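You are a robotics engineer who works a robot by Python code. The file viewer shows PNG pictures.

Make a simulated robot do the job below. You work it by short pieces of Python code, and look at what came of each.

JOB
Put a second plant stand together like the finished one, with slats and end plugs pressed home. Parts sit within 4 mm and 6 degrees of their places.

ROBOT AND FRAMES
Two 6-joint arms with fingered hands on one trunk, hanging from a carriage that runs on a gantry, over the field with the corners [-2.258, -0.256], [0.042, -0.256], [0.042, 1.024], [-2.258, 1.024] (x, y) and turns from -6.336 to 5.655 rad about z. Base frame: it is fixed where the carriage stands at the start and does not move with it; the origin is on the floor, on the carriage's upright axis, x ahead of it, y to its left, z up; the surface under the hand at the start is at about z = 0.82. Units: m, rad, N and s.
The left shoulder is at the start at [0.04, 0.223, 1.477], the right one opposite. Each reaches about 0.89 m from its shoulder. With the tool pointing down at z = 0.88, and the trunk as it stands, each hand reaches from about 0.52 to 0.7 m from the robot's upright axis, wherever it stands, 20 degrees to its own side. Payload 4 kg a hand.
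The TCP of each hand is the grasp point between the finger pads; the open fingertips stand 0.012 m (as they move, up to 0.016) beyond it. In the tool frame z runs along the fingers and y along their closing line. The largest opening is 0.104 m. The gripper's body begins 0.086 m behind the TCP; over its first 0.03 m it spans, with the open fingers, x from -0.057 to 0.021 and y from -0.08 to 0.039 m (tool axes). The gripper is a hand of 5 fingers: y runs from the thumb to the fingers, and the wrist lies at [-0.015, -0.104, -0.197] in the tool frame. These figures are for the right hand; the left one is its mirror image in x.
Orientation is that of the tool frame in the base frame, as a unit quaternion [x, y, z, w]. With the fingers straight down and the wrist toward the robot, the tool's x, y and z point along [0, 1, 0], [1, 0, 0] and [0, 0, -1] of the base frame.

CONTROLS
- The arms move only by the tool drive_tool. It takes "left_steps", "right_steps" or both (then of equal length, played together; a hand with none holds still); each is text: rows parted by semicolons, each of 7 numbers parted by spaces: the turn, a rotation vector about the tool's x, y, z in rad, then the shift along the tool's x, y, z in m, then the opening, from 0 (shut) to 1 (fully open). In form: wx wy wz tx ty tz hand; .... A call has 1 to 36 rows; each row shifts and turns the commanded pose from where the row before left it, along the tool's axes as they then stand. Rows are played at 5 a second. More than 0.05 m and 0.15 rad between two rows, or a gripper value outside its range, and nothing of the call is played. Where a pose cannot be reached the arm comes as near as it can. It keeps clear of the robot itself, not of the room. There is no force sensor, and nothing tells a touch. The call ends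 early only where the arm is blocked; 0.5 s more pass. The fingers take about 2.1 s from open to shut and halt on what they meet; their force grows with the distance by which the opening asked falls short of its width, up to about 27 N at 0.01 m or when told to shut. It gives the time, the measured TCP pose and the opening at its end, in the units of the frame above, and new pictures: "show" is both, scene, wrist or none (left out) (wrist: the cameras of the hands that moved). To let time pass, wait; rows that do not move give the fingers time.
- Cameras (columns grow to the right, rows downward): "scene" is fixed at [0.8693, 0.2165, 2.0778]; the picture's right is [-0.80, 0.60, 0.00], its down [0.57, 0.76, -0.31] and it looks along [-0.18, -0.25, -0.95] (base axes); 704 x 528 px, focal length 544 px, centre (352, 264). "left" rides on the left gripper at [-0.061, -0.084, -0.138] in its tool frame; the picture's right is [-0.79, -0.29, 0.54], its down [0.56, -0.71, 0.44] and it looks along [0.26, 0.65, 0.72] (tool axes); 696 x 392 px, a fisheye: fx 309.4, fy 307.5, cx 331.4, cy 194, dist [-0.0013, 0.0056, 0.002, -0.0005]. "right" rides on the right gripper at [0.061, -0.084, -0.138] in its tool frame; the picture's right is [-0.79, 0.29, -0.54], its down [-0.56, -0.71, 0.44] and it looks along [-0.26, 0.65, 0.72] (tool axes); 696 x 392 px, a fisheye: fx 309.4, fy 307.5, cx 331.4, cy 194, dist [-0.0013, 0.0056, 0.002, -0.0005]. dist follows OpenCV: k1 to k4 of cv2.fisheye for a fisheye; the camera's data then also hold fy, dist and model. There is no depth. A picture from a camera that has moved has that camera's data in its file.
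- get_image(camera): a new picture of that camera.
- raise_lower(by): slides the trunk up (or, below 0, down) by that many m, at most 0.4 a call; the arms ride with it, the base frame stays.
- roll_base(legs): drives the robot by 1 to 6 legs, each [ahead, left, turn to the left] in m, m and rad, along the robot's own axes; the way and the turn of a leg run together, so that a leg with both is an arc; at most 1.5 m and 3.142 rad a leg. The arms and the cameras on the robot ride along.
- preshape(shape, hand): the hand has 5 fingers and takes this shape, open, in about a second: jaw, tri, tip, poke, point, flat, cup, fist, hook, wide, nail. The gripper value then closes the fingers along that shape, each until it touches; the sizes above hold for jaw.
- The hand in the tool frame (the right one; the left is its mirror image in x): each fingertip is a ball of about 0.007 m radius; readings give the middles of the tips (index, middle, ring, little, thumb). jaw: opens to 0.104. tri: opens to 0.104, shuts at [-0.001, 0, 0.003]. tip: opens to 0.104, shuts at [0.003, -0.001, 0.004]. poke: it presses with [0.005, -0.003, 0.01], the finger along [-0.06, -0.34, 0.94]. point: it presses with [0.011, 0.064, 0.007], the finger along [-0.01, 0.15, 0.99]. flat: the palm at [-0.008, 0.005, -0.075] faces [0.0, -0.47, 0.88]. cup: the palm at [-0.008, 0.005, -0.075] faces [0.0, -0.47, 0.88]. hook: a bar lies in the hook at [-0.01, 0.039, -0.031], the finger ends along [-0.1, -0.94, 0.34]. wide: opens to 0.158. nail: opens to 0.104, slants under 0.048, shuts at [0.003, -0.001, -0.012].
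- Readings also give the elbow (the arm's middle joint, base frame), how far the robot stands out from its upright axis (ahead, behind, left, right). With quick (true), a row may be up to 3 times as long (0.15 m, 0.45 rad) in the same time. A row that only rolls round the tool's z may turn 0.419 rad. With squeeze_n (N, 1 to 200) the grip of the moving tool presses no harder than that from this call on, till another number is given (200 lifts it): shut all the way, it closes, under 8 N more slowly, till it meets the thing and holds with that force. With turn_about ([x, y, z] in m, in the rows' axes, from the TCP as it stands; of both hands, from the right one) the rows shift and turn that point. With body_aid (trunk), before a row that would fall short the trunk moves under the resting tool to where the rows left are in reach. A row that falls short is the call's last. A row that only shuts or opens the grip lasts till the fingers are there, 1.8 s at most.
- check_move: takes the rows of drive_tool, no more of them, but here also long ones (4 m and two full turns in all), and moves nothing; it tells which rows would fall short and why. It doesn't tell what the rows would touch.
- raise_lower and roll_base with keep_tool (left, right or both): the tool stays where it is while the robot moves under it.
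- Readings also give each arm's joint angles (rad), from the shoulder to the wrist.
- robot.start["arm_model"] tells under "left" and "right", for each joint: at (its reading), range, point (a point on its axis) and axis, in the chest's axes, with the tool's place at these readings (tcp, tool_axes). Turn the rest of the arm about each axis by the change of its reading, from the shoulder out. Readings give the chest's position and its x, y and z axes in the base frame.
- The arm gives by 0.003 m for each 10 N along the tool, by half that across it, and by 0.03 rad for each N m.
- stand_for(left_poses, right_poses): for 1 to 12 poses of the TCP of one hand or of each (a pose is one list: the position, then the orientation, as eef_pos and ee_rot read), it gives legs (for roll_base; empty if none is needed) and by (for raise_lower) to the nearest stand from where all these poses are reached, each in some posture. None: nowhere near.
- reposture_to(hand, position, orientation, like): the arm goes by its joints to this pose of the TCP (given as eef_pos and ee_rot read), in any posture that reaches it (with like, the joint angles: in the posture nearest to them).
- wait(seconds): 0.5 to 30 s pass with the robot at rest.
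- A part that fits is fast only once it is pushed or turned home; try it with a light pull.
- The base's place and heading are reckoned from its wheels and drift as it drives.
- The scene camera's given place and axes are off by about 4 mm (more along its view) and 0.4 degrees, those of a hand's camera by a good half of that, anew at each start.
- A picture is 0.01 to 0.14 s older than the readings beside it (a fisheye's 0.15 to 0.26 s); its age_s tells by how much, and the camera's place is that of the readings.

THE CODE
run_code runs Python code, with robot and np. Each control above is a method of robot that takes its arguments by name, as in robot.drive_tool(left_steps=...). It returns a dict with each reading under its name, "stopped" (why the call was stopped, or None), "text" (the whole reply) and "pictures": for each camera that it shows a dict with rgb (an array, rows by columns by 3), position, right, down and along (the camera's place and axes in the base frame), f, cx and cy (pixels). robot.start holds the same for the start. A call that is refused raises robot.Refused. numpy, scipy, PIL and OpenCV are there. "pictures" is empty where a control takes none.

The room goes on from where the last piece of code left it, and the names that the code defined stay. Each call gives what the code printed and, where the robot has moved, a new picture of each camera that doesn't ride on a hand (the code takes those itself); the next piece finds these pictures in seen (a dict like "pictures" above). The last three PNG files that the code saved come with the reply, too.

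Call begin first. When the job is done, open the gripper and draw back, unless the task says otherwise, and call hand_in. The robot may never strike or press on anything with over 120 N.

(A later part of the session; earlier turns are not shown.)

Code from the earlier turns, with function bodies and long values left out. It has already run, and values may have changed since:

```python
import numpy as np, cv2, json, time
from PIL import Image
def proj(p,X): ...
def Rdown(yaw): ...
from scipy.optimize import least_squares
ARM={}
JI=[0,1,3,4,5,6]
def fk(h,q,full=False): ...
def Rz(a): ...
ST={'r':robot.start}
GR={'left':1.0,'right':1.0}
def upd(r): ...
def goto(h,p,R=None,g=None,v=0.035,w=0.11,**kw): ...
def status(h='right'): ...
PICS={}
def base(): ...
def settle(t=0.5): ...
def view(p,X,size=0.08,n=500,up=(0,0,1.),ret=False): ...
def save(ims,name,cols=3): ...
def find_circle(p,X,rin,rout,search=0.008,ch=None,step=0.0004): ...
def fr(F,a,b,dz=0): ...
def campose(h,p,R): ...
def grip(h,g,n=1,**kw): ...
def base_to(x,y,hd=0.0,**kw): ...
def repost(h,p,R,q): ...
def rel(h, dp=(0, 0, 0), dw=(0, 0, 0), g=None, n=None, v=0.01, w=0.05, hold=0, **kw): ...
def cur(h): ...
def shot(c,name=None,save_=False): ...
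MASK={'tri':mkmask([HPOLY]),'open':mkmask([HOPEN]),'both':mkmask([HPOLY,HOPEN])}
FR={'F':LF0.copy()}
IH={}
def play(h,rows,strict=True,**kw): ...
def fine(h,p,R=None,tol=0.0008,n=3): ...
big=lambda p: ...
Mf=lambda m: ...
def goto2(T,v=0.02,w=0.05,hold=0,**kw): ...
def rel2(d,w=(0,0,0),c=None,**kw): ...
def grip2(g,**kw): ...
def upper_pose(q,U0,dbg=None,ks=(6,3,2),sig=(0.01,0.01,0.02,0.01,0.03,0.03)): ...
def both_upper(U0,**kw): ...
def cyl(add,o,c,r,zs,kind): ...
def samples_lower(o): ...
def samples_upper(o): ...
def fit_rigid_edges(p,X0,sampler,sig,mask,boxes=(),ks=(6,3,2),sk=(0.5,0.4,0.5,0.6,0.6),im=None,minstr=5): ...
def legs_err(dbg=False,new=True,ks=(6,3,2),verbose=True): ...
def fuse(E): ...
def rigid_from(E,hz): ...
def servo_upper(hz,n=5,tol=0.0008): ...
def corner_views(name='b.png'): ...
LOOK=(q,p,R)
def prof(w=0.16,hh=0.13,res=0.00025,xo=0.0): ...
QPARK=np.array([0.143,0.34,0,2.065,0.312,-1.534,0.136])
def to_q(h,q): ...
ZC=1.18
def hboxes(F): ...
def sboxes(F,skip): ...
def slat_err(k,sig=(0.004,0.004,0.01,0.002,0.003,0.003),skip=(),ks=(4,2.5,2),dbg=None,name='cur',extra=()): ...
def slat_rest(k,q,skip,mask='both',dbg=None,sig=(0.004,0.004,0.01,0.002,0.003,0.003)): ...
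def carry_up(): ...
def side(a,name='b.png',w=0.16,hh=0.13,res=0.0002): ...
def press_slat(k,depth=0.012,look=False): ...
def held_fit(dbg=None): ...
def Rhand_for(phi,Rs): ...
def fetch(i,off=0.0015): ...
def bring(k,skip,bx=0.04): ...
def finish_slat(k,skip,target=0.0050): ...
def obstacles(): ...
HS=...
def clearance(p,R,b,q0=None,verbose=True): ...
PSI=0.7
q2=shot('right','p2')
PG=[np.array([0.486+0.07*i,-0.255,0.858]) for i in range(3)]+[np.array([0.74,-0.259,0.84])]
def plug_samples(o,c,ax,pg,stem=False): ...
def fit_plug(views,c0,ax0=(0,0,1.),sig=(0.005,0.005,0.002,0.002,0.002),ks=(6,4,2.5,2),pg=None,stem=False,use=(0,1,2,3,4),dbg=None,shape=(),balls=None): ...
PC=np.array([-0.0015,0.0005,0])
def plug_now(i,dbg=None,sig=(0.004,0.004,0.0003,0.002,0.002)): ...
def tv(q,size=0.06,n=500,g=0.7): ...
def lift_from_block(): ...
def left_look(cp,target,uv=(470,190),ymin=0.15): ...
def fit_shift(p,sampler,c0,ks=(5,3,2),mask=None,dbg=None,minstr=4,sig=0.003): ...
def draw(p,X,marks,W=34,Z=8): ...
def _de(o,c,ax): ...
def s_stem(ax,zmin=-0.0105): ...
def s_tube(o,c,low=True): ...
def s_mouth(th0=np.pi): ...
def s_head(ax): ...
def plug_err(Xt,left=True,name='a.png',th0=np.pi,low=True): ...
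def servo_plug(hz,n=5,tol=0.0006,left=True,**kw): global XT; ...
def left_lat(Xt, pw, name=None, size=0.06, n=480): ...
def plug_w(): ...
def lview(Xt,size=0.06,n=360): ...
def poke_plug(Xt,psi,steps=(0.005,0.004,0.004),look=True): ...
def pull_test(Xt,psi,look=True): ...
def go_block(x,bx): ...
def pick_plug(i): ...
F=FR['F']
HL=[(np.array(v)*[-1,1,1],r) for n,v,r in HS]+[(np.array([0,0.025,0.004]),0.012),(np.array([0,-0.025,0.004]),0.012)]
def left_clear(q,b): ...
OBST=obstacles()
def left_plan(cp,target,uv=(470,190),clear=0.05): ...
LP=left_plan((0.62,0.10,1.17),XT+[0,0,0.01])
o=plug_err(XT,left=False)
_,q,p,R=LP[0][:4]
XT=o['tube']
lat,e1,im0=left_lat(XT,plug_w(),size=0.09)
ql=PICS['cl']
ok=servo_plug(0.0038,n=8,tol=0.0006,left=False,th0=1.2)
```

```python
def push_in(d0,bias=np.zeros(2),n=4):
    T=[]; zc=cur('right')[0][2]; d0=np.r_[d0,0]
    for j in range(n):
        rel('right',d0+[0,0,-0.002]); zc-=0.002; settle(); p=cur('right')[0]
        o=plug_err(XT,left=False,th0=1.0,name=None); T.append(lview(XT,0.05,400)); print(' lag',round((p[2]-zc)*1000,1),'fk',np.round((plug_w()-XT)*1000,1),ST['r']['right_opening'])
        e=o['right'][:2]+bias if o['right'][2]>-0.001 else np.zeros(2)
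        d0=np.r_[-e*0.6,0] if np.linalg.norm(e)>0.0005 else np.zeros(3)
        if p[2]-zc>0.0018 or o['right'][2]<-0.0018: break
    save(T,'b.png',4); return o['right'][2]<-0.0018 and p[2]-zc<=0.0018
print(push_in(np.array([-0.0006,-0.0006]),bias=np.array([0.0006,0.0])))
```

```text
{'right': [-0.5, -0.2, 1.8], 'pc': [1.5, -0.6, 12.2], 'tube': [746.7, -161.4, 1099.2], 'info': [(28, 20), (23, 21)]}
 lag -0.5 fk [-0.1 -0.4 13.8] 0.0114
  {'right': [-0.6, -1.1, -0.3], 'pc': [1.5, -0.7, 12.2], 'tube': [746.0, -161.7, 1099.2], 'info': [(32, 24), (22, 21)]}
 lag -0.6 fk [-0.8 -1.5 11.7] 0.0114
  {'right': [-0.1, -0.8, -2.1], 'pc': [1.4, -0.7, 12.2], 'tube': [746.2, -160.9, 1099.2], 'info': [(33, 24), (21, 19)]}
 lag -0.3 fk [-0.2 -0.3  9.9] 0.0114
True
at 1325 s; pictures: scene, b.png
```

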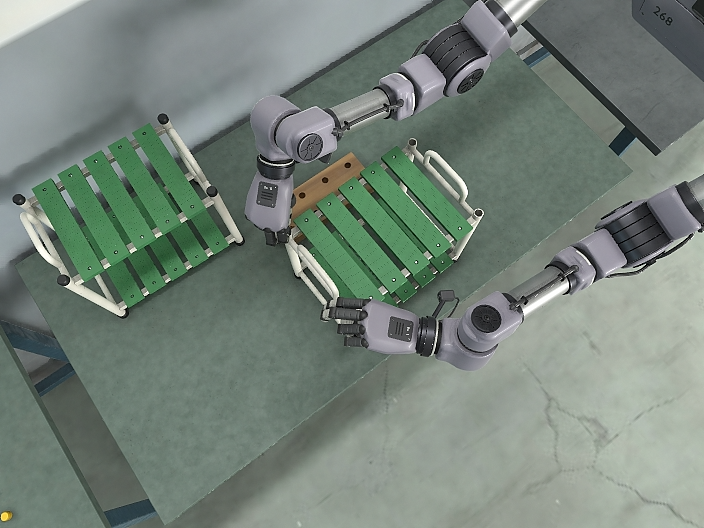

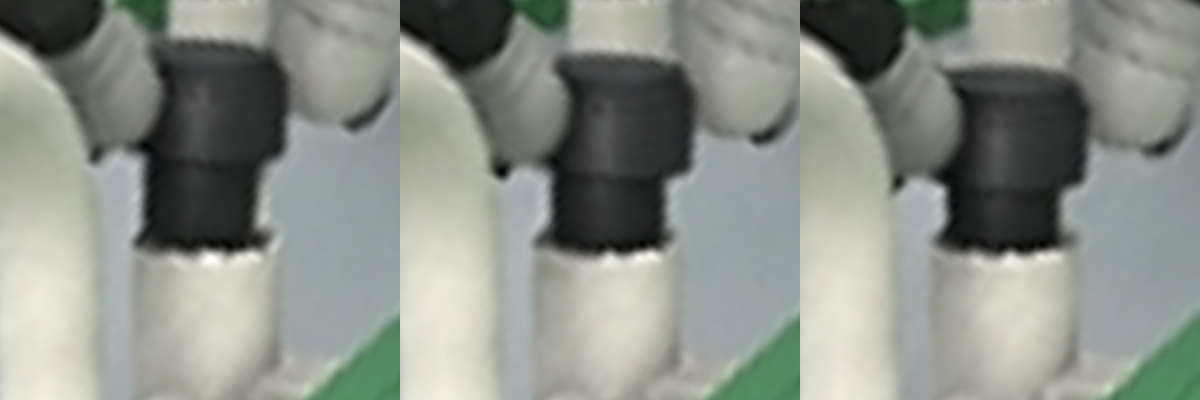

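```python
def push_rest(steps=(0.003,0.003,0.0015)):
    T=[]; zc=cur('right')[0][2]
    for d in steps:
        rel('right',(0,0,-d)); zc-=d; settle(); p=cur('right')[0]; T.append(lview(XT,0.05,400)); print(' lag',round((p[2]-zc)*1000,1),'fk',np.round((plug_w()-XT)*1000,1),ST['r']['right_opening'])
        if p[2]-zc>0.0025: break
    if (plug_w()-XT)[2]<0.006:
        grip('right',0.27); rel('right',(0,0,0.02),v=0.007); rel('right',(0,0,0.05),v=0.02); settle(); T.append(lview(XT,0.05,400))
    save(T,'b.png',4)
push_rest()
```

```text
lag 0.1 fk [-0.4 -0.4  7.1] 0.0122
 lag 0.1 fk [-0.4 -0.7  4.1] 0.0125
 lag 0.1 fk [ 0.2 -0.5  2.6] 0.0125
at 1332 s; pictures: scene, b.png
```

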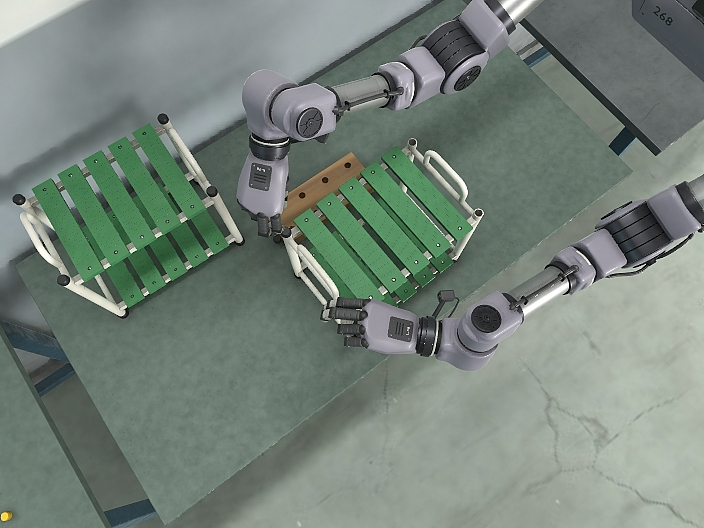

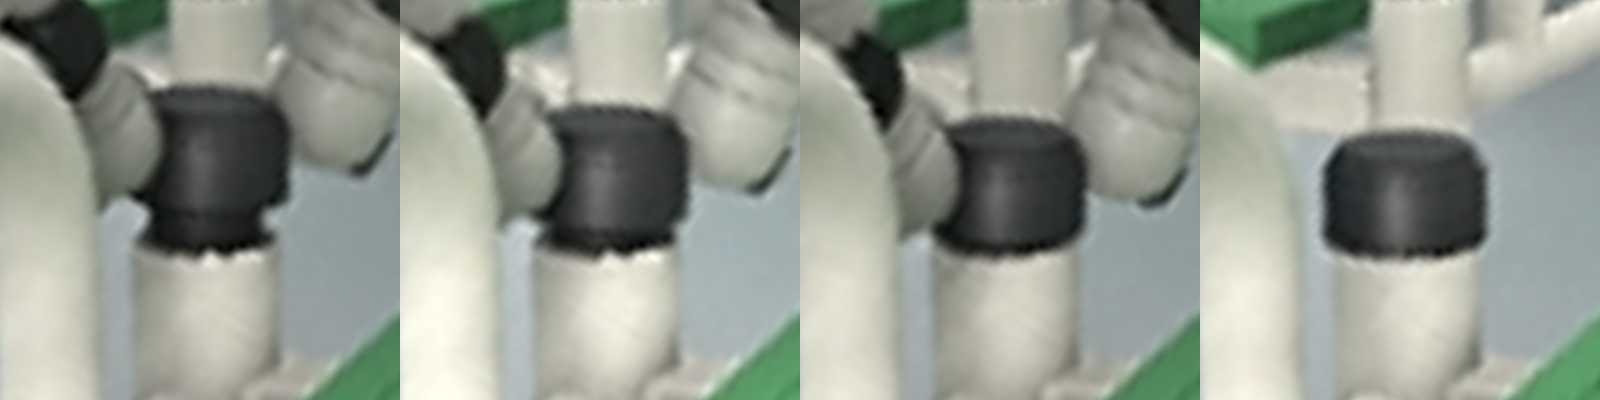

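```python
def poke_plug(Xt,psi,steps=(0.005,0.004,0.004),look=True):
    upd(robot.preshape(shape='poke',hand='right')); GR['right']=1.0; settle()
    R=Rdown(psi); ft=np.array(ST['r']['right_fingertips'])[0]; top=Xt+[0,0,0.0128]
    p=top+[0,0,0.007]-R@ft+R[:,1]*0.0005
    goto('right',p+[0,0,0.02],R,v=0.015); settle(); fine('right',p+[0,0,0.006],R,tol=0.001); T=[]
    if look: T.append(lview(Xt+[0,0,0.012],0.08))
    zc=p[2]; first=True
    for d in steps:
        if first: rel('right',p-[0,0,d]-cur('right')[0],n=4,hold=1); first=False
        else: rel('right',(0,0,-d),n=2,hold=1)
        zc-=d; pp,RR=cur('right'); ft2=np.array(ST['r']['right_fingertips'])[0]
        print('  lag %.1f mm'%((pp[2]-zc)*1000),'tip',np.round((pp+RR@ft2-top)*1000,1),np.round(ft2*1000,1))
        if look: T.append(lview(Xt+[0,0,0.012],0.08))
    rel('right',(0,0,sum(steps)+0.01),n=4); rel('right',(0,0,0.04),v=0.02); settle()
    if look: T.append(lview(Xt+[0,0,0.012],0.08)); save(T,'a.png',5)
poke_plug(XT,PSI)
pull_test(XT,PSI)
```

```text
lag 3.9 mm tip [ 2.2 -1.   6.9] [ 4.5 -2.5  1.8]
  lag 8.7 mm tip [ 4.1 -0.6  8.1] [ 4.6 -4.3  1.4]
  lag 13.2 mm tip [ 5.9 -0.4  8.4] [ 5.8 -3.1  1.6]
0.0105 [0.0007 0.0006 0.002 ]
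0.0105 [0.     0.0009 0.0033]
0.0072 [-0.0009  0.0006  0.0068]
at 1366 s; pictures: scene, a.png, b.png
```

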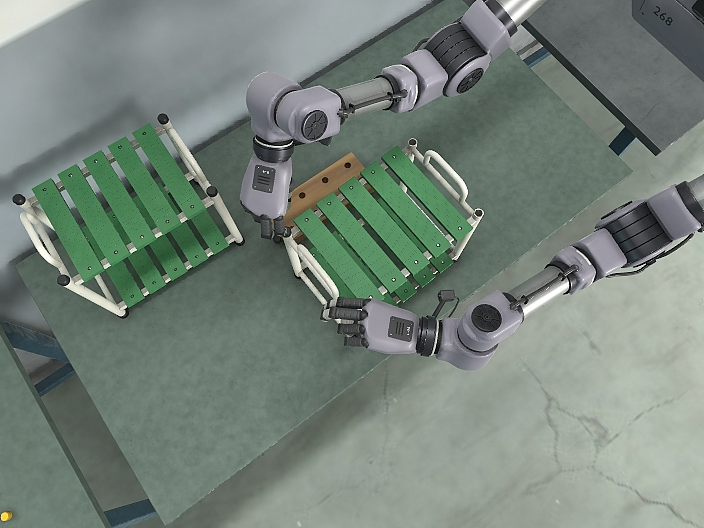

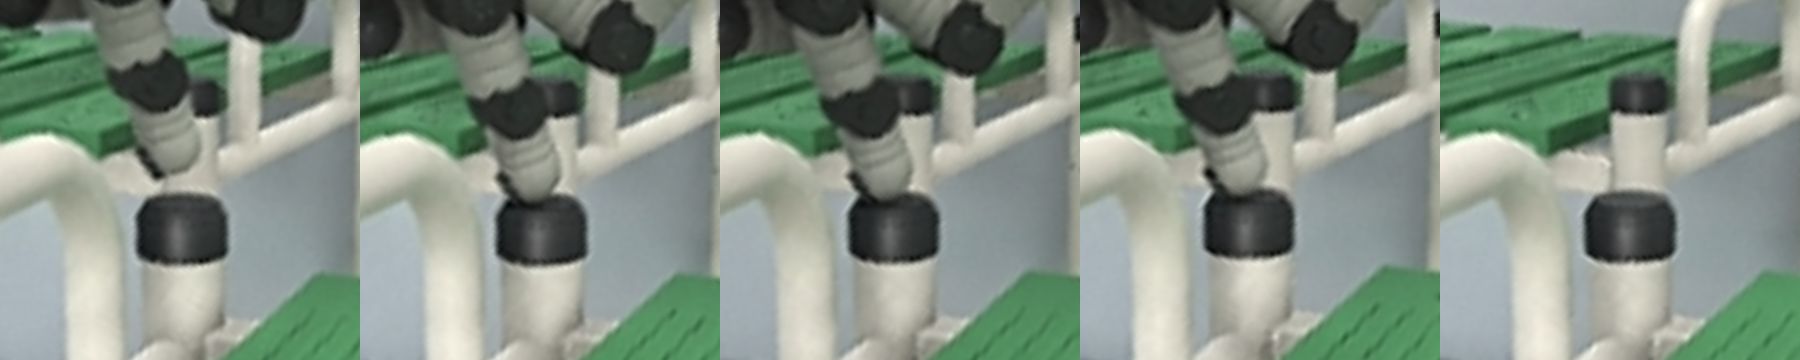

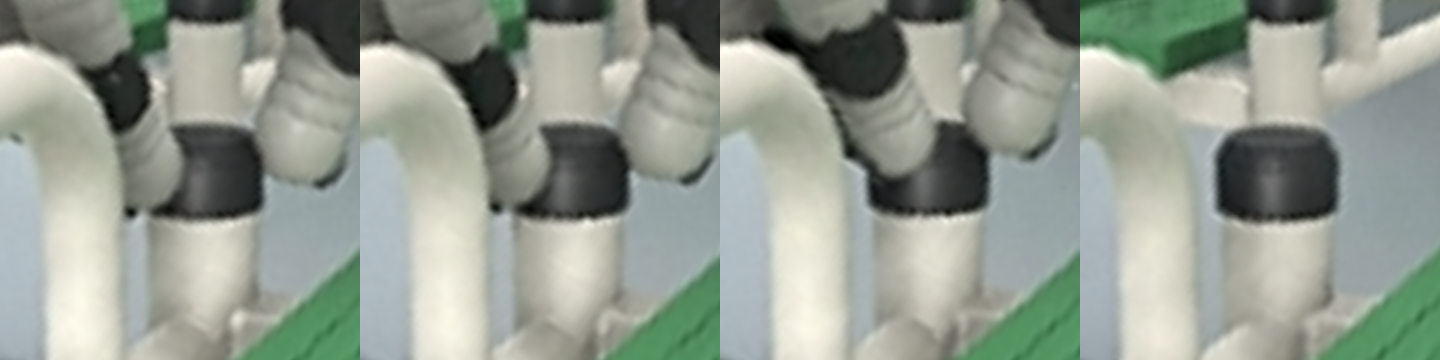

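```python
to_q('left',QPARK); status('left')
go_block(0.487,-0.05); status('right'); ok=pick_plug(0); print(ok)
```

```text
t 1368.2 left [0.5337 0.4131 1.1418] z [ 0.004  0.004 -1.   ] y [ 0.9997 -0.0251  0.0039] open 0.0357 q [0.136, 0.337, 0.0, 2.07, 0.304, -1.531, 0.136] base [0.0393, 0.0728, 0.001] chest [0.039, 0.0714, 1.4988]
t 1376.9 right [ 0.4861 -0.2919  0.9305] z [-0.0023 -0.0005 -1.    ] y [ 0.7669  0.6418 -0.0021] open 0.0348 q [0.278, 0.206, 0.0, 1.674, 0.602, -1.431, -0.625] base [-0.0513, -0.0225, -0.001] chest [-0.0536, -0.0197, 1.3788]
[ 0.4858 -0.2567  0.8544] [[(21, 0.05), (17, 0.13), (8, -0.02), (15, 0.02), None]]
[ 0.4862 -0.2574  0.8543] [[(20, -0.19), (13, 0.05), (4, -0.08), (15, 0.3), None]]
[ 0.4856 -0.2575  0.8543] [[(17, -0.05), (17, 0.08), (8, 0.92), (10, 1.16), None]] [ 0.0006 -0.0016  0.867 ]
0.0133 [ 0.0071  0.0128  0.0037 -0.0093  0.0106  0.0027 -0.0002 -0.0161  0.0026]
pc [-0.0013 -0.0002  0.0131]
0.0
False
at 1392 s; pictures: scene, a.png
```

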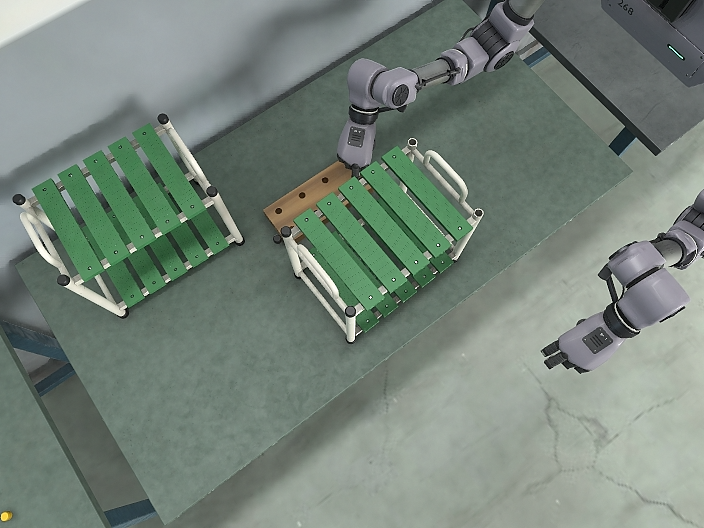

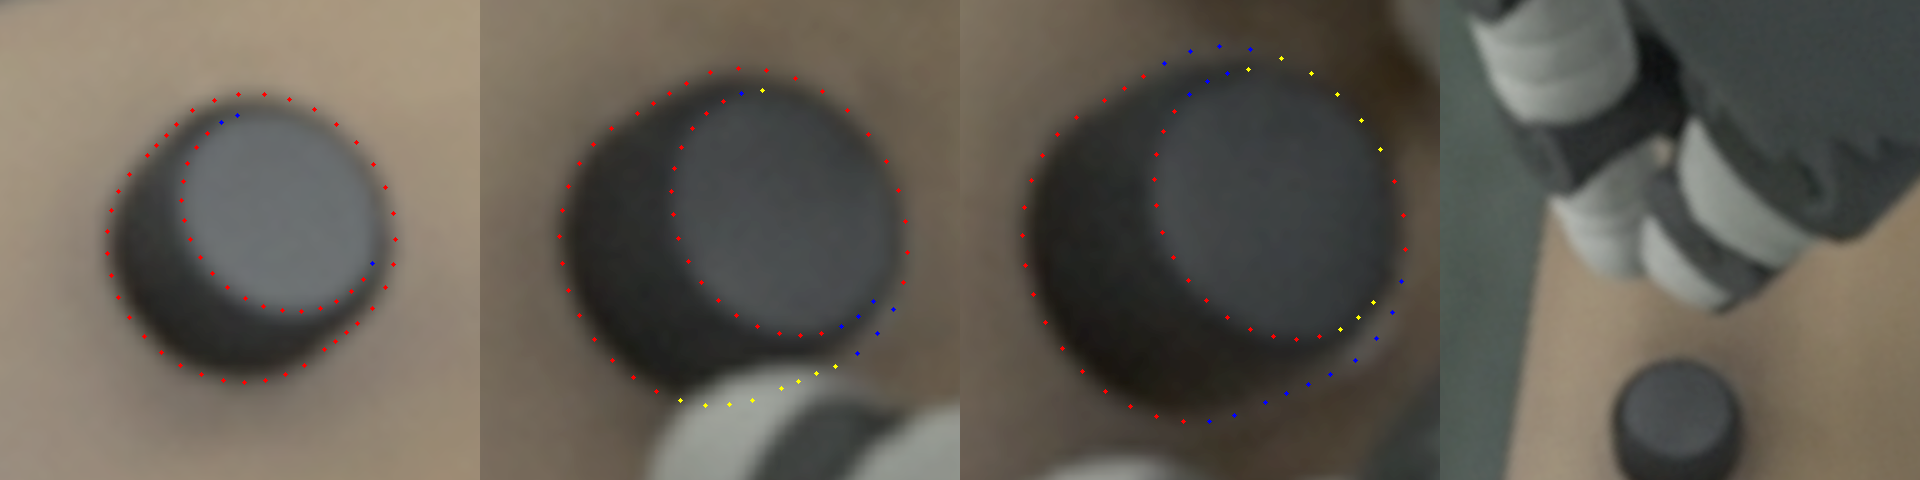

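```python
def pick_plug(i,zg=0.8648):
    R=Rdown(PSI); T=[]
    grip('right',0.33)
    c,info=plug_now(i,T,sig=(0.006,0.006,0.0003,0.002,0.002)); print(c,info); PG[i][:2]=c[:2]
    p=np.r_[PG[i][:2],0]-R@PC
    goto('right',p+[0,0,0.888],R,g=0.33,v=0.02); settle()
    c,info=plug_now(i,T); print(c,info); PG[i][:2]=c[:2]
    p=np.r_[c[:2],0]-R@PC; fine('right',p+[0,0,0.882],R)
    rel('right',(0,0,0.8665-cur('right')[0][2]),v=0.005); settle(); fine('right',p+[0,0,zg],R,tol=0.0007,n=4)
    c,info=plug_now(i,T); print(c,info,cur('right')[0]-p); z0=cur('right')[0][2]
    grip('right',0.0,squeeze_n=10); settle(); print(ST['r']['right_opening'],np.array(ST['r']['right_fingertips'])[[0,1,4]].ravel())
    IH['pc']=np.array([-0.0013,-0.0002,0.0118+(cur('right')[0][2]-0.8659)]); print('pc',IH['pc'])
    T=[tv(shot('right'),n=480)]
    for d in (0.006,0.016):
        rel('right',(0,0,d),v=0.003); settle(); T.append(tv(shot('right'),n=480)); print(ST['r']['right_opening'])
    rel('right',(0,0,0.03),v=0.01); settle(); q=shot('right','pc')
    T.append(tv(q,n=480)); save(T,'a.png',4); print(ST['r']['right_opening'])
    return ST['r']['right_opening']>0.009
print(pick_plug(0))
```

```text
[ 0.4848 -0.2579  0.8544] [[(21, -0.08), (17, 0.04), (8, -0.02), (12, 0.13), None]]
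[ 0.4849 -0.2583  0.8543] [[(20, -0.18), (12, 0.07), (4, -0.18), (15, 0.27), None]]
[ 0.4849 -0.2577  0.8543] [[(19, -0.26), (17, 0.08), (8, 1.05), (6, 0.34), None]] [-0.0001  0.0001  0.8654]
0.0138 [ 0.0061  0.0132  0.0039 -0.0108  0.0138  0.0033  0.0002 -0.0165  0.0032]
pc [-0.0013 -0.0002  0.0111]
0.0134
0.0
0.0
False
at 1408 s; pictures: scene, a.png
```

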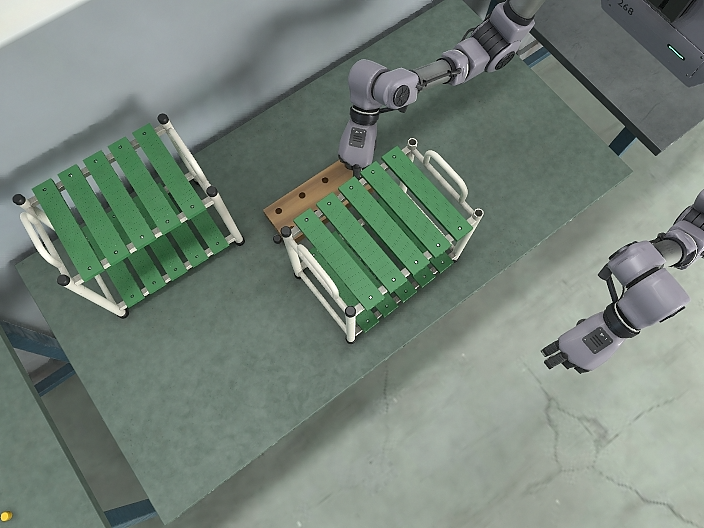

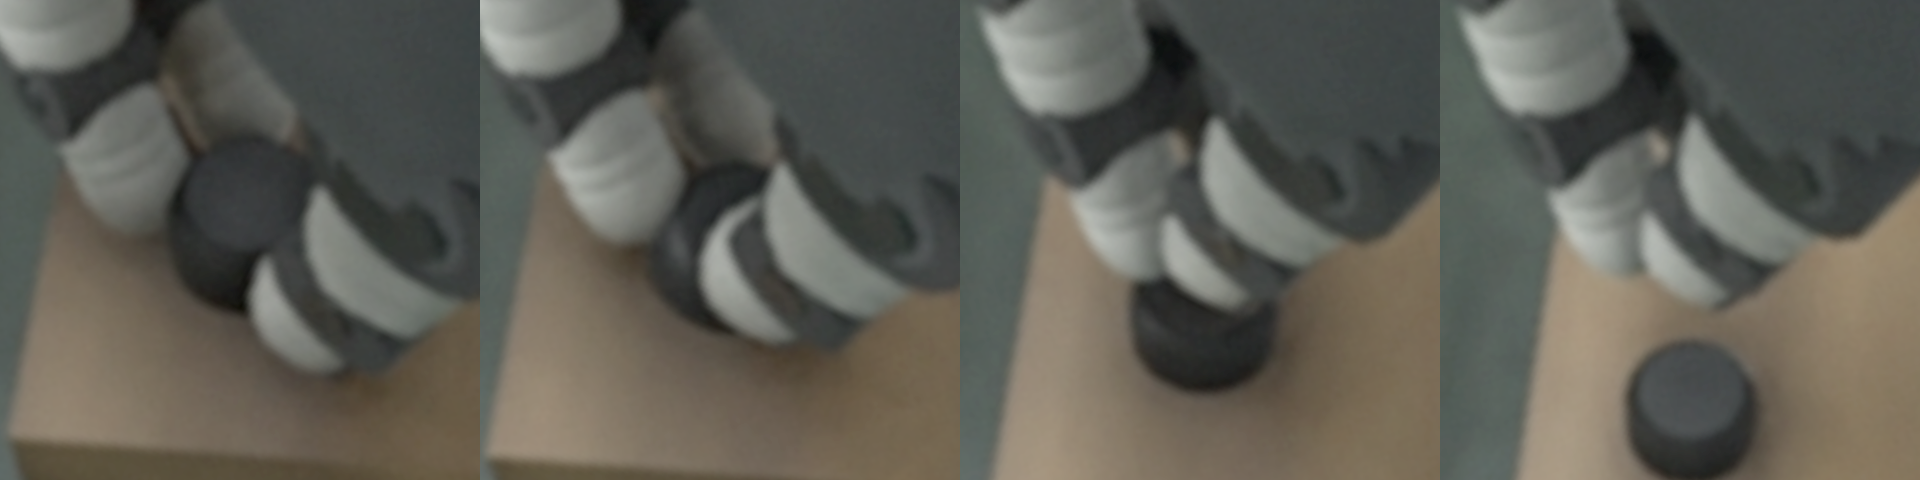

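```python
grip('right',0.33); Q=[]
for P_,psi in [((0.50,-0.295,0.895),0.7),((0.42,-0.31,0.875),0.3),((0.56,-0.30,0.89),0.7)]:
    clearance(P_,Rdown(psi),base())
    p=cur('right')[0]; goto('right',(P_[0],P_[1],0.905),Rdown(psi),v=0.02); goto('right',P_,Rdown(psi),v=0.02); settle(); Q.append(shot('right')); goto('right',(P_[0],P_[1],0.905),Rdown(psi),v=0.02)
T=[(255*(view(q,PG[0]+[0,0,0.004],0.05,450)/255.)**0.7).astype(np.uint8) for q in Q+[q2]]
save(T,'a.png',4)
for q in Q+[q2]:
    c,ax,g,info,sd=fit_plug([(q,MASK['tri'])],PG[0],sig=(0.004,0.004,0.0003,0.002,0.002)); 
    hc,s=find_circle(q,(0.4865,-0.3135,0.8525),0.006,0.0095); print(np.round(c,4),info,'hole',np.round(hc,4),round(s))
c,ax,g,info,sd=fit_plug([(q,MASK['tri']) for q in Q],PG[0],sig=(0.004,0.004,0.003,0.05,0.05)); print(c,ax,info,sd)
Image.fromarray(big(Q[1])).save('b.png')
```

```text
err 0.0000 marg 0.59 sv 0.122 q [ 0.31  0.19  0.    1.52  0.6  -1.33 -0.7 ] elbow [ 0.12 -0.31  1.07] [('idx', 69, 1), ('mid', 77, 1), ('palm2', 79, 1)]
  err 0.0000 marg 0.57 sv 0.112 q [-0.01  0.17  0.    1.82  0.34 -1.18 -0.27] elbow [ 0.01 -0.3   1.04] [('idx', 91, 1), ('palm2', 101, 1), ('mid', 107, 1)]
goto off by [ 0.0046 -0.0029  0.0002] 0.008225196874311976
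  err 0.0000 marg 0.57 sv 0.099 q [ 0.51  0.17  0.    1.2   0.6  -1.25 -0.8 ] elbow [ 0.18 -0.3   1.1 ] [('idx', 76, 1), ('mid', 85, 1), ('palm2', 86, 1)]
[ 0.4852 -0.2581  0.8544] [[(21, -0.03), (17, 0.05), (8, -0.1), (15, 0.03), None]] hole [ 0.4856 -0.317   0.8525] 42
[ 0.4854 -0.2574  0.8544] [[(17, 0.23), (17, 0.1), (8, 0.1), (15, 0.12), None]] hole [ 0.4871 -0.31    0.8525] 13
[ 0.4859 -0.2578  0.8545] [[(21, -0.01), (17, 0.01), (8, -0.12), (15, -0.03), None]] hole [ 0.4868 -0.3168  0.8525] 51
[ 0.4869 -0.2567  0.8545] [[(21, 0.04), (17, 0.05), (8, -0.03), (15, -0.0), None]] hole [ 0.486  -0.3171  0.8525] 31
[ 0.4861 -0.2575  0.8533] [-0.0077  0.0012  1.    ] [[(21, 0.43), (17, -0.48), (8, -0.16), (15, 0.28), None], [(18, -0.2), (17, 0.35), (8, 0.04), (15, -0.15), None], [(21, -0.02), (17, -0.03), (8, -0.26), (15, -0.24), None]] [0.0001 0.0001 0.0001 0.007  0.007 ]
at 1419 s; pictures: scene, a.png, b.png
```

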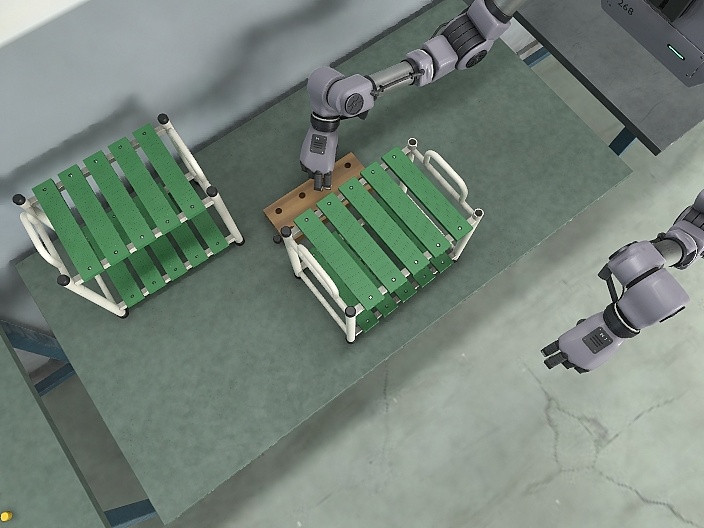

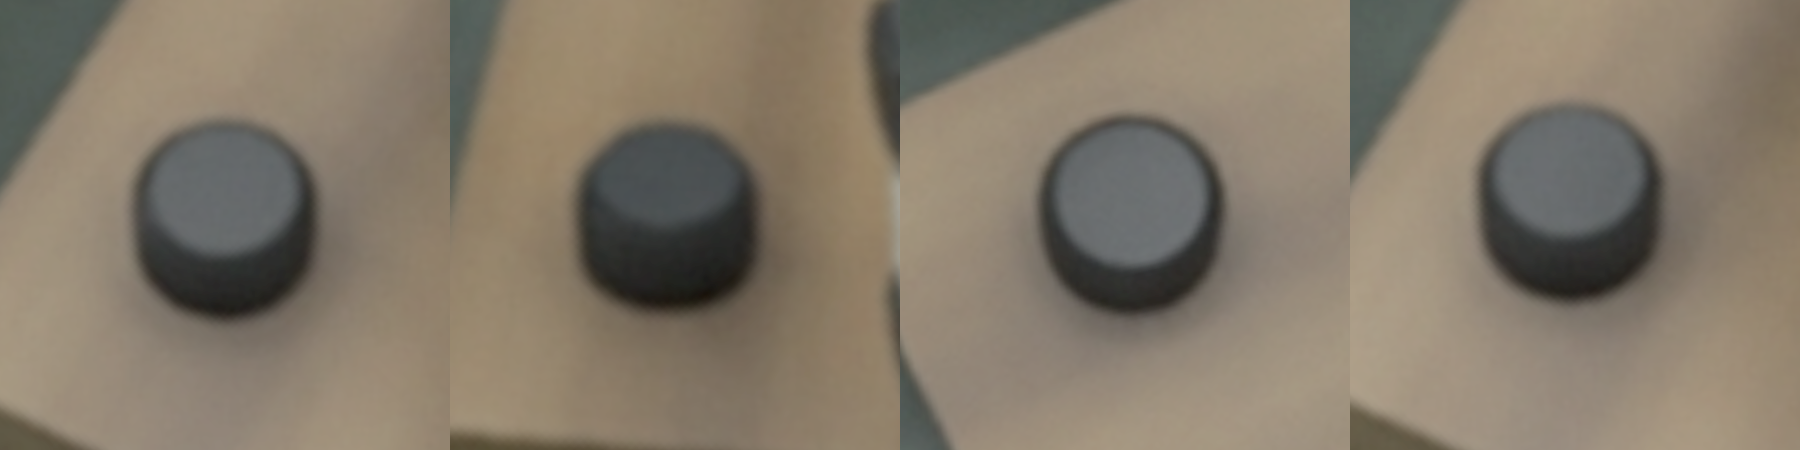

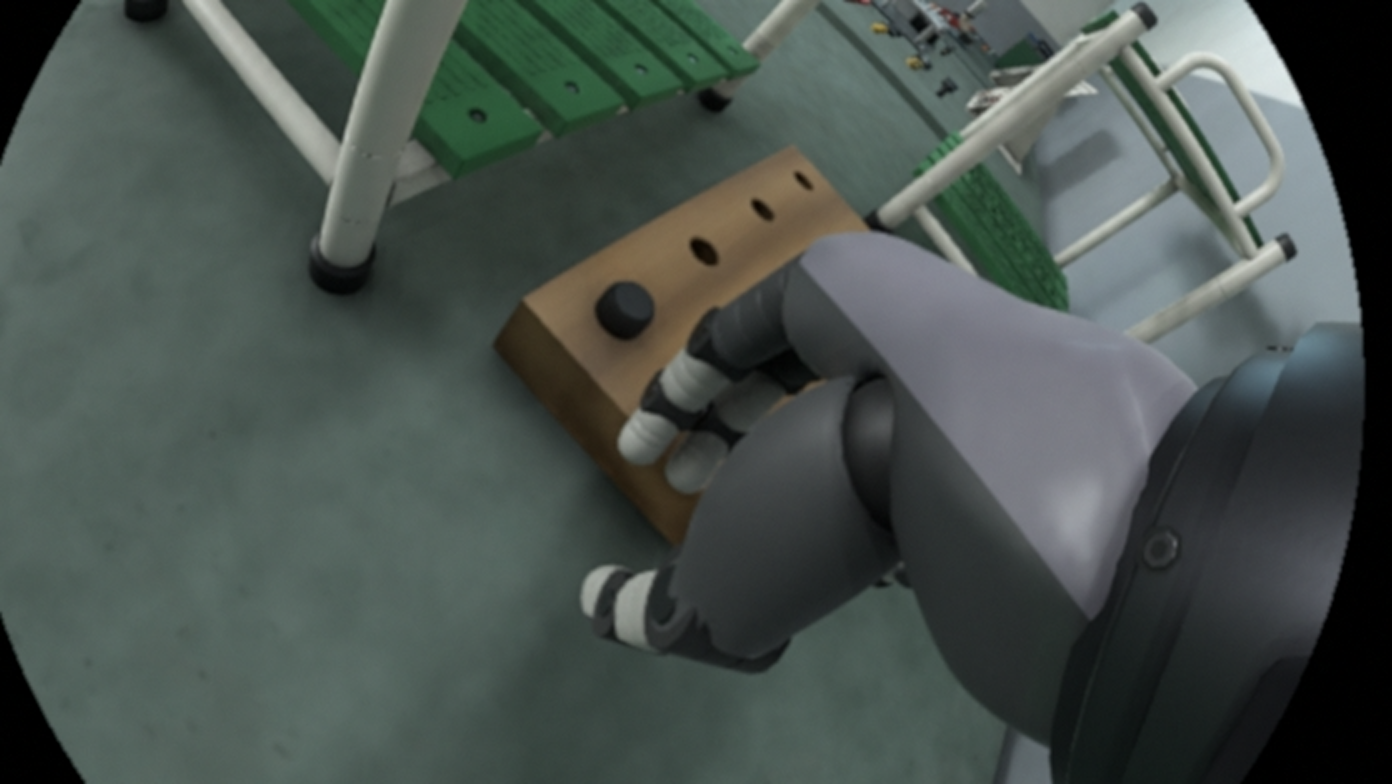

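```python
PG[0]=np.array([0.4857,-0.2577,0.8535]); R=Rdown(PSI); p=np.r_[PG[0][:2],0]-R@np.array([-0.0015,-0.0005,0])
goto('right',p+[0,0,0.905],R,g=0.30,v=0.02); goto('right',p+[0,0,0.885],R,v=0.01); settle()
c,info=plug_now(0); print(c,info); p=np.r_[c[:2],0]-R@np.array([-0.0015,-0.0005,0]); fine('right',p+[0,0,0.882],R)
rel('right',(0,0,0.8655-cur('right')[0][2]),v=0.005); settle(); fine('right',p+[0,0,0.8638],R,tol=0.0007,n=3); print(cur('right')[0]-p)
T=[tv(shot('right'),n=400)]
grip('right',0.0,squeeze_n=16); settle(); zc=cur('right')[0][2]
def rep():
    pp,RR=cur('right'); print('z %.4f lag %.1f'%(pp[2],(zc-pp[2])*1000),ST['r']['right_opening'],np.round(np.array(ST['r']['right_fingertips'])[[0,1,4]].ravel()*1000,1))
    q=shot('right'); T.append((255*(view(q,PG[0]+[0,0,0.004],0.06,400)/255.)**0.7).astype(np.uint8))
rep()
for j in range(2):
    rel('right',(0,0,0.0015)); zc+=0.0015; settle(); rep()
save(T,'a.png',4)
```

```text
[ 0.485  -0.2577  0.8534] [[(21, -0.63), (13, -0.02), (4, -0.32), (15, 0.32), None]]
[ 0.0001 -0.0003  0.864 ]
z 0.8633 lag 0.0 0.02 [  7.4  15.1   2.8  -8.8  14.7   2.8   1.  -13.6   1.5]
z 0.8639 lag 0.9 0.0194 [  7.4  15.1   2.8  -8.8  14.7   2.8   1.  -13.6   1.5]
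z 0.8660 lag 0.3 0.0192 [  7.4  15.1   2.8  -8.8  14.7   2.8   1.  -13.6   1.5]
at 1431 s; pictures: scene, a.png
```

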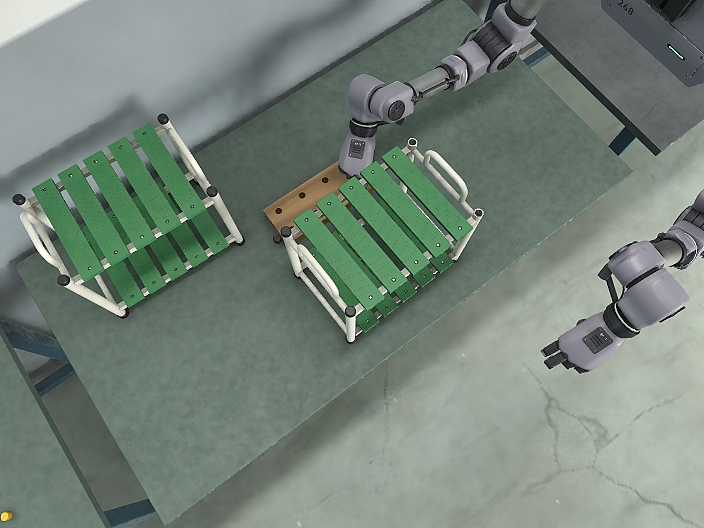

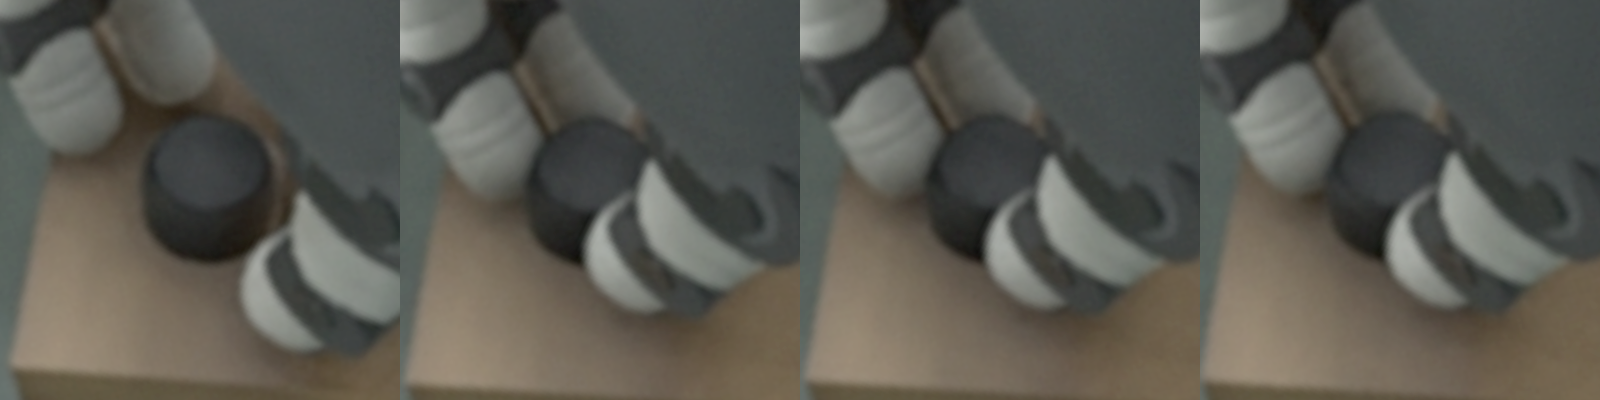

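```python
T=[]
for d in (0.002,0.003,0.004,0.008):
    rel('right',(0,0,d),v=0.002); zc+=d; settle(); rep()
    if ST['r']['right_opening']<0.008: break
save(T,'a.png',4)
```

```text
z 0.8690 lag -0.8 0.0192 [  7.4  15.1   2.8  -8.8  14.7   2.8   1.  -13.6   1.5]
z 0.8723 lag -1.0 0.0191 [  7.4  15.1   2.8  -8.8  14.7   2.8   0.3 -12.8   2.3]
z 0.8758 lag -0.5 0.0191 [  7.4  15.1   2.8  -8.8  14.7   2.8   0.3 -12.8   2.3]
z 0.8837 lag -0.5 0.0181 [  6.9  15.    3.5  -8.8  14.7   2.8   1.  -12.8   2.2]
at 1436 s; pictures: scene, a.png
```

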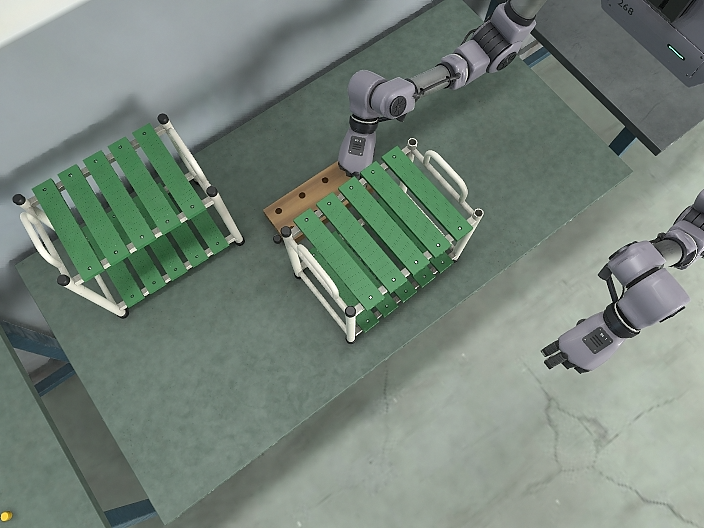

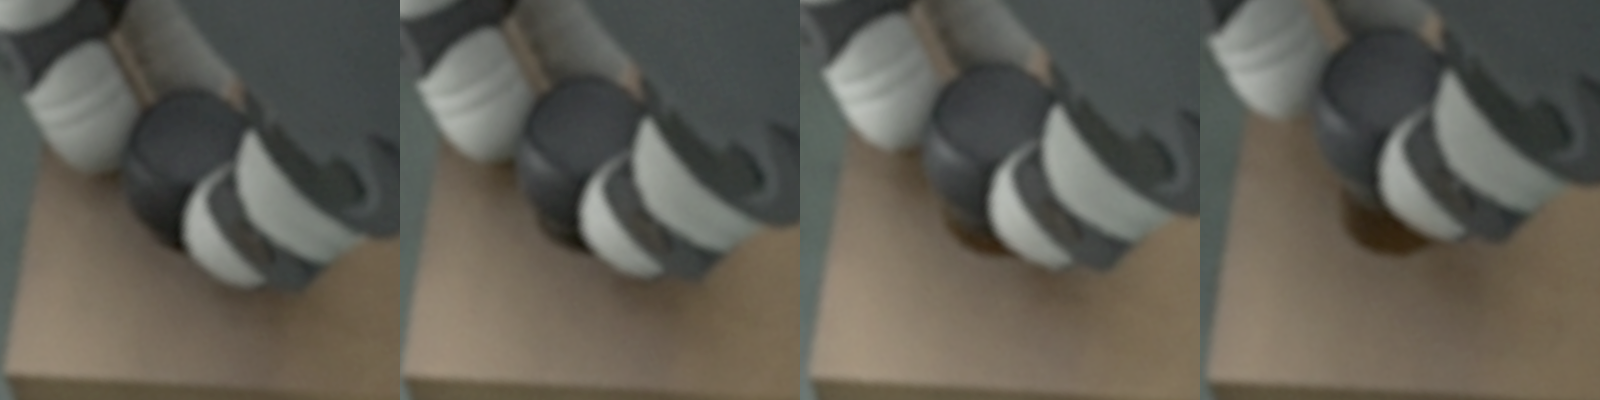

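```python
IH['pc']=np.array([-0.001,0.001,0.0100])
rel('right',(0,0,0.012),v=0.004); settle()
def plug_inhand(dbg=None):
    q=shot('right','cur'); c0=q['tcp']+q['R']@IH['pc']; ax=q['R']@IH['pax']; mk=[]
    cr,Er,i1=fit_shift(q,s_head(ax),c0,dbg=mk,minstr=2.5,ks=(4,2.5,2)); o=q['position']; cz=o+(cr-o)*(c0[2]-o[2])/(cr[2]-o[2]); pc=(cz-q['tcp'])@q['R']
    print(' in hand',np.round(pc*1000,1),i1,ST['r']['right_opening'],np.round(np.array(ST['r']['right_fingertips'])[[0,1,4]].ravel()*1000,1))
    if dbg is not None: dbg.append(draw(q,cr,mk))
    return pc
T=[]; plug_inhand(T)
for j in range(2):
    play('right',[[0,0,0,0,0,-0.015,0],[0,0,0,0,0,0.015,0]]*2); settle(3.0); plug_inhand(T)
save(T,'a.png',3)
```

```text
in hand [-1.6  1.6 10. ] (26, 16) 0.0181 [  6.9  15.    3.5  -8.8  14.7   2.8   1.  -12.8   2.2]
 in hand [-1.6  1.6 10. ] (28, 16) 0.0181 [  6.9  15.    3.5  -8.8  14.7   2.8   1.  -12.8   2.2]
 in hand [-1.6  1.6 10. ] (28, 16) 0.0181 [  6.9  15.    3.5  -8.8  14.7   2.8   1.  -12.8   2.2]
at 1445 s; pictures: scene, a.png
```

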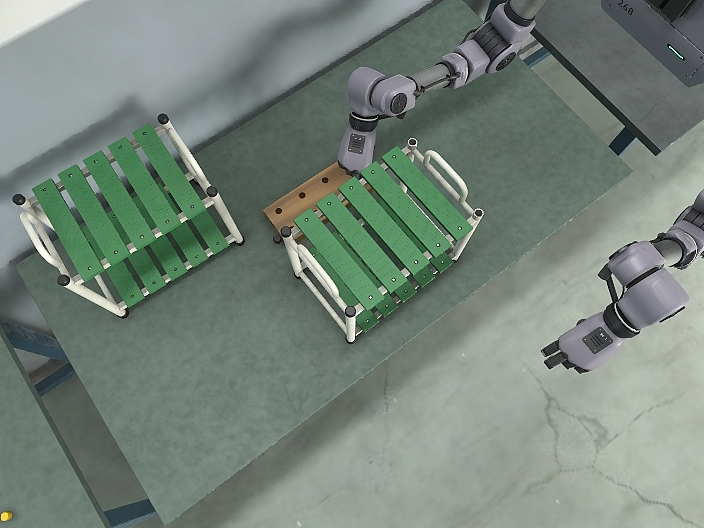

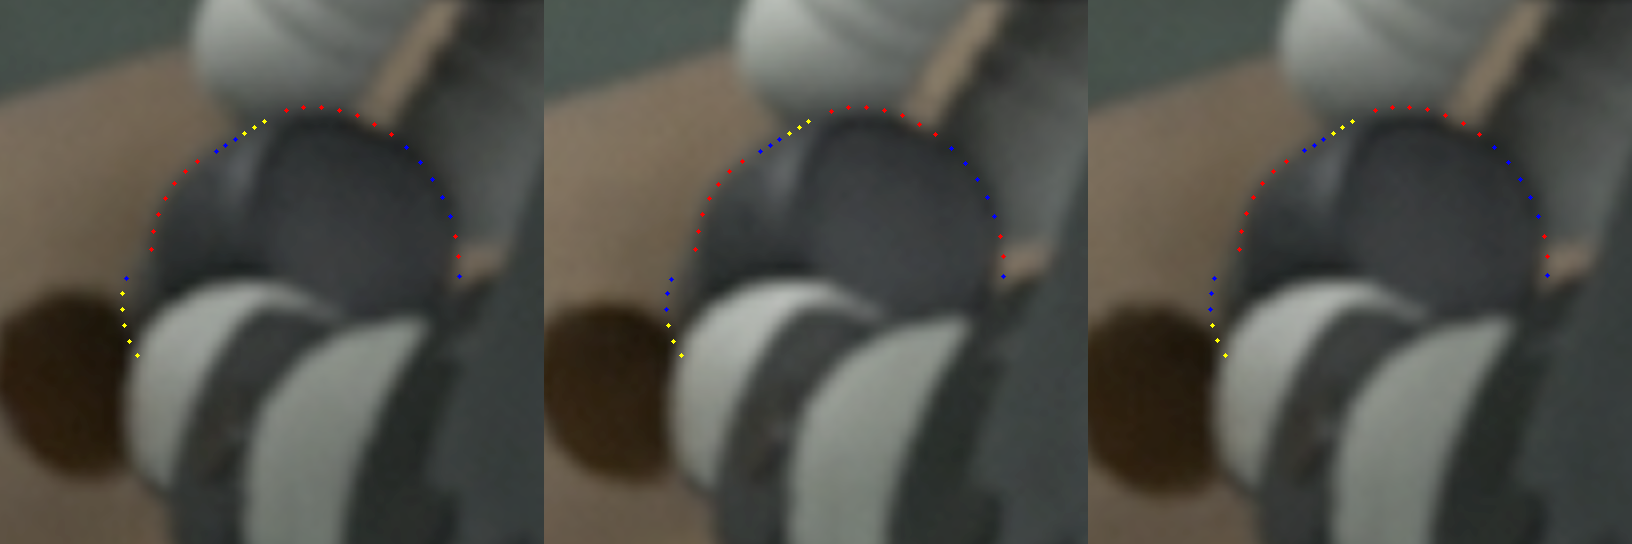

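```python
IH['pc'][:2]=[-0.0016,0.0016]
lift_from_block(); base_to(-0.12,0.08); settle(); status('right')
F=FR['F']; XT=fr(F,-0.16,-0.1)
clearance(XT+[0,0,0.011],Rdown(PSI),base())
goto('right',(XT[0],XT[1],ZC),Rdown(PSI)); goto('right',(XT[0],XT[1],1.15),Rdown(PSI),v=0.015); settle()
LP=left_plan((0.31,0.06,1.13),XT+[0,0,0.01])
o=plug_err(XT,left=False)
```

```text
goto off by [ 0.0025 -0.0019 -0.0012] 0.0010210104472452867
t 1452.2 right [ 0.4209 -0.1824  1.1797] z [-0.0009 -0.0037 -1.    ] y [ 0.7624  0.6471 -0.0031] open 0.0178 q [0.424, 0.222, 0.0, 1.902, 0.63, -1.752, -0.442] base [-0.1185, 0.0797, -0.001] chest [-0.121, 0.0796, 1.4986]
  err 0.0000 marg 0.42 sv 0.112 q [ 0.35  0.16  0.    1.78  0.56 -1.59 -0.55] elbow [ 0.06 -0.2   1.19] [('idx', 9, 2), ('mid', 30, 2), ('ring', 36, 0)]
cost 14.26 [ 0.06 -0.2   0.    1.64  1.22 -0.55 -0.97] tcp [0.466 0.106 1.094] cam [0.301 0.145 1.127] [622. 158.] clear 0.048 0.239 path 0.048
cost 13.10 [ 0.17 -0.2   0.    1.24  1.29 -1.41  0.41] tcp [ 0.289 -0.01   1.04 ] cam [0.323 0.148 1.1  ] [448.  94.] clear 0.049 0.221 path 0.049
cost 7.86 [ 0.43 -0.19  0.    1.21  1.76 -1.07 -1.73] tcp [ 0.484 -0.013  1.184] cam [0.361 0.101 1.14 ] [551. 247.] clear 0.047 0.106 path 0.012
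  {'right': [3.5, -1.0, 28.3], 'pc': [-1.9, 1.1, 10.0], 'tube': [425.9, -172.0, 1099.2], 'info': [(29, 23), (24, 23)]}
at 1455 s; pictures: scene, a.png
```

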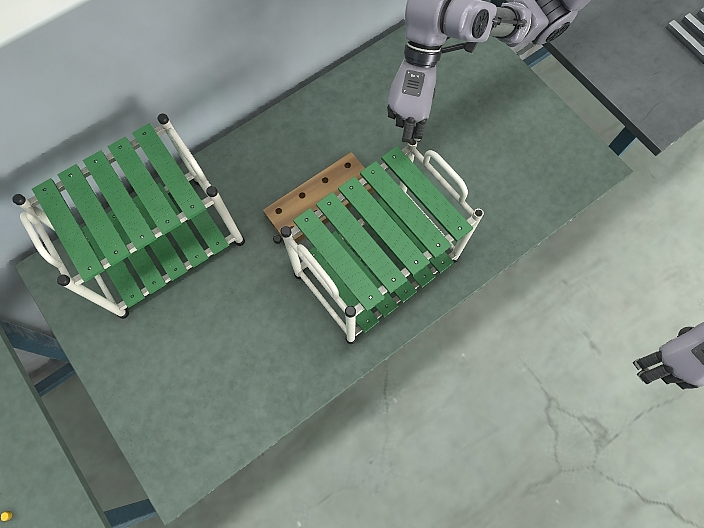

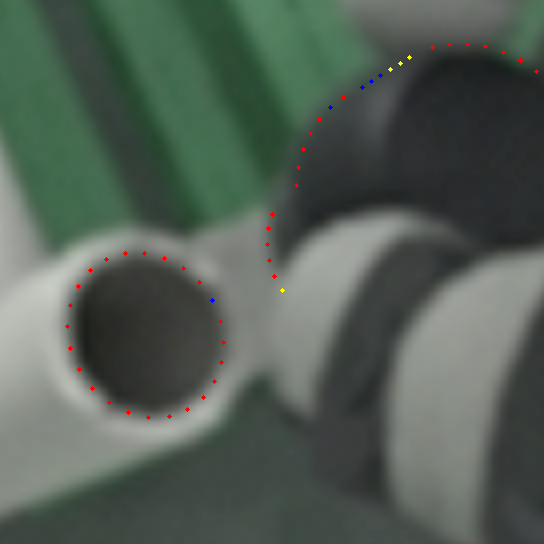

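```python
_,q,p,R=LP[1][:4]; repost('left',p,R,q); settle(); status('left')
IH['pc'][:2]=o['pc'][:2]; XT=o['tube']
servo_plug(0.016,n=4,tol=0.001,left=False,th0=2.0); T=[lview(XT+[0,0,0.01],0.06,600)]
ok=servo_plug(0.0042,n=8,tol=0.0006,left=False,th0=1.2); print(ok)
T.append(lview(XT,0.05,600)); save(T,'b.png',2); print(PICS['cl']['position'])
```

```text
Traceback (most recent call last):
  File "code152", line 1, in <module>
    _,q,p,R=LP[1][:4]; repost('left',p,R,q); settle(); status('left')
                       ~~~~~~^^^^^^^^^^^^^^
  File "code18", line 3, in repost
    return upd(robot.reposture_to(hand=h,position=[float(v) for v in p],orientation=[float(v) for v in Rot.from_matrix(R).as_quat()],like=[float(v) for v in q]))
               ~~~~~~~~~~~~~~~~~~^^^^^^^^^^^^^^^^^^^^^^^^^^^^^^^^^^^^^^^^^^^^^^^^^^^^^^^^^^^^^^^^^^^^^^^^^^^^^^^^^^^^^^^^^^^^^^^^^^^^^^^^^^^^^^^^^^^^^^^^^^^^^^^
Refused: it found no way there; nothing moved
at 1455 s; pictures: scene
```

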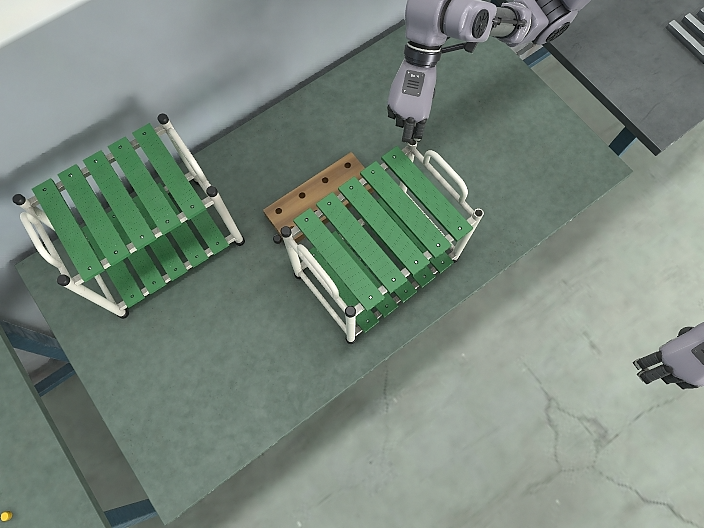

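```python
goto('right',(XT[0],XT[1],ZC),Rdown(PSI),v=0.015)
base_to(-0.23,0.06); settle()
goto('right',(XT[0],XT[1],ZC),Rdown(PSI)); goto('right',(XT[0],XT[1],1.152),Rdown(PSI),v=0.015); settle(); status('right')
LP=left_plan((0.31,0.09,1.13),XT+[0,0,0.01])
o=plug_err(XT,left=False)
```

```text
t 1460.8 right [ 0.4263 -0.1728  1.1516] z [ 0.0085 -0.     -1.    ] y [0.768  0.6404 0.0065] open 0.0179 q [0.709, 0.063, 0.0, 1.323, 0.459, -1.511, -0.63] base [-0.2311, 0.0618, 0.004] chest [-0.2323, 0.0582, 1.5008]
cost 1.54 [ 0.47 -0.2   0.    0.85  1.32 -1.15  0.49] tcp [ 0.306 -0.047  1.054] cam [0.315 0.114 1.116] [456. 140.] clear 0.049 0.189 path 0.046
cost 1.54 [ 0.47 -0.2   0.    0.85  1.32 -1.15  0.49] tcp [ 0.306 -0.047  1.054] cam [0.315 0.114 1.116] [456. 140.] clear 0.049 0.189 path 0.046
cost 1.54 [ 0.47 -0.2   0.    0.85  1.32 -1.15  0.49] tcp [ 0.306 -0.047  1.054] cam [0.315 0.114 1.116] [456. 140.] clear 0.049 0.189 path 0.046
  {'right': [1.7, -1.4, 30.4], 'pc': [-2.1, 1.1, 10.0], 'tube': [426.9, -172.4, 1099.2], 'info': [(30, 21), (24, 24)]}
at 1461 s; pictures: scene, a.png
```

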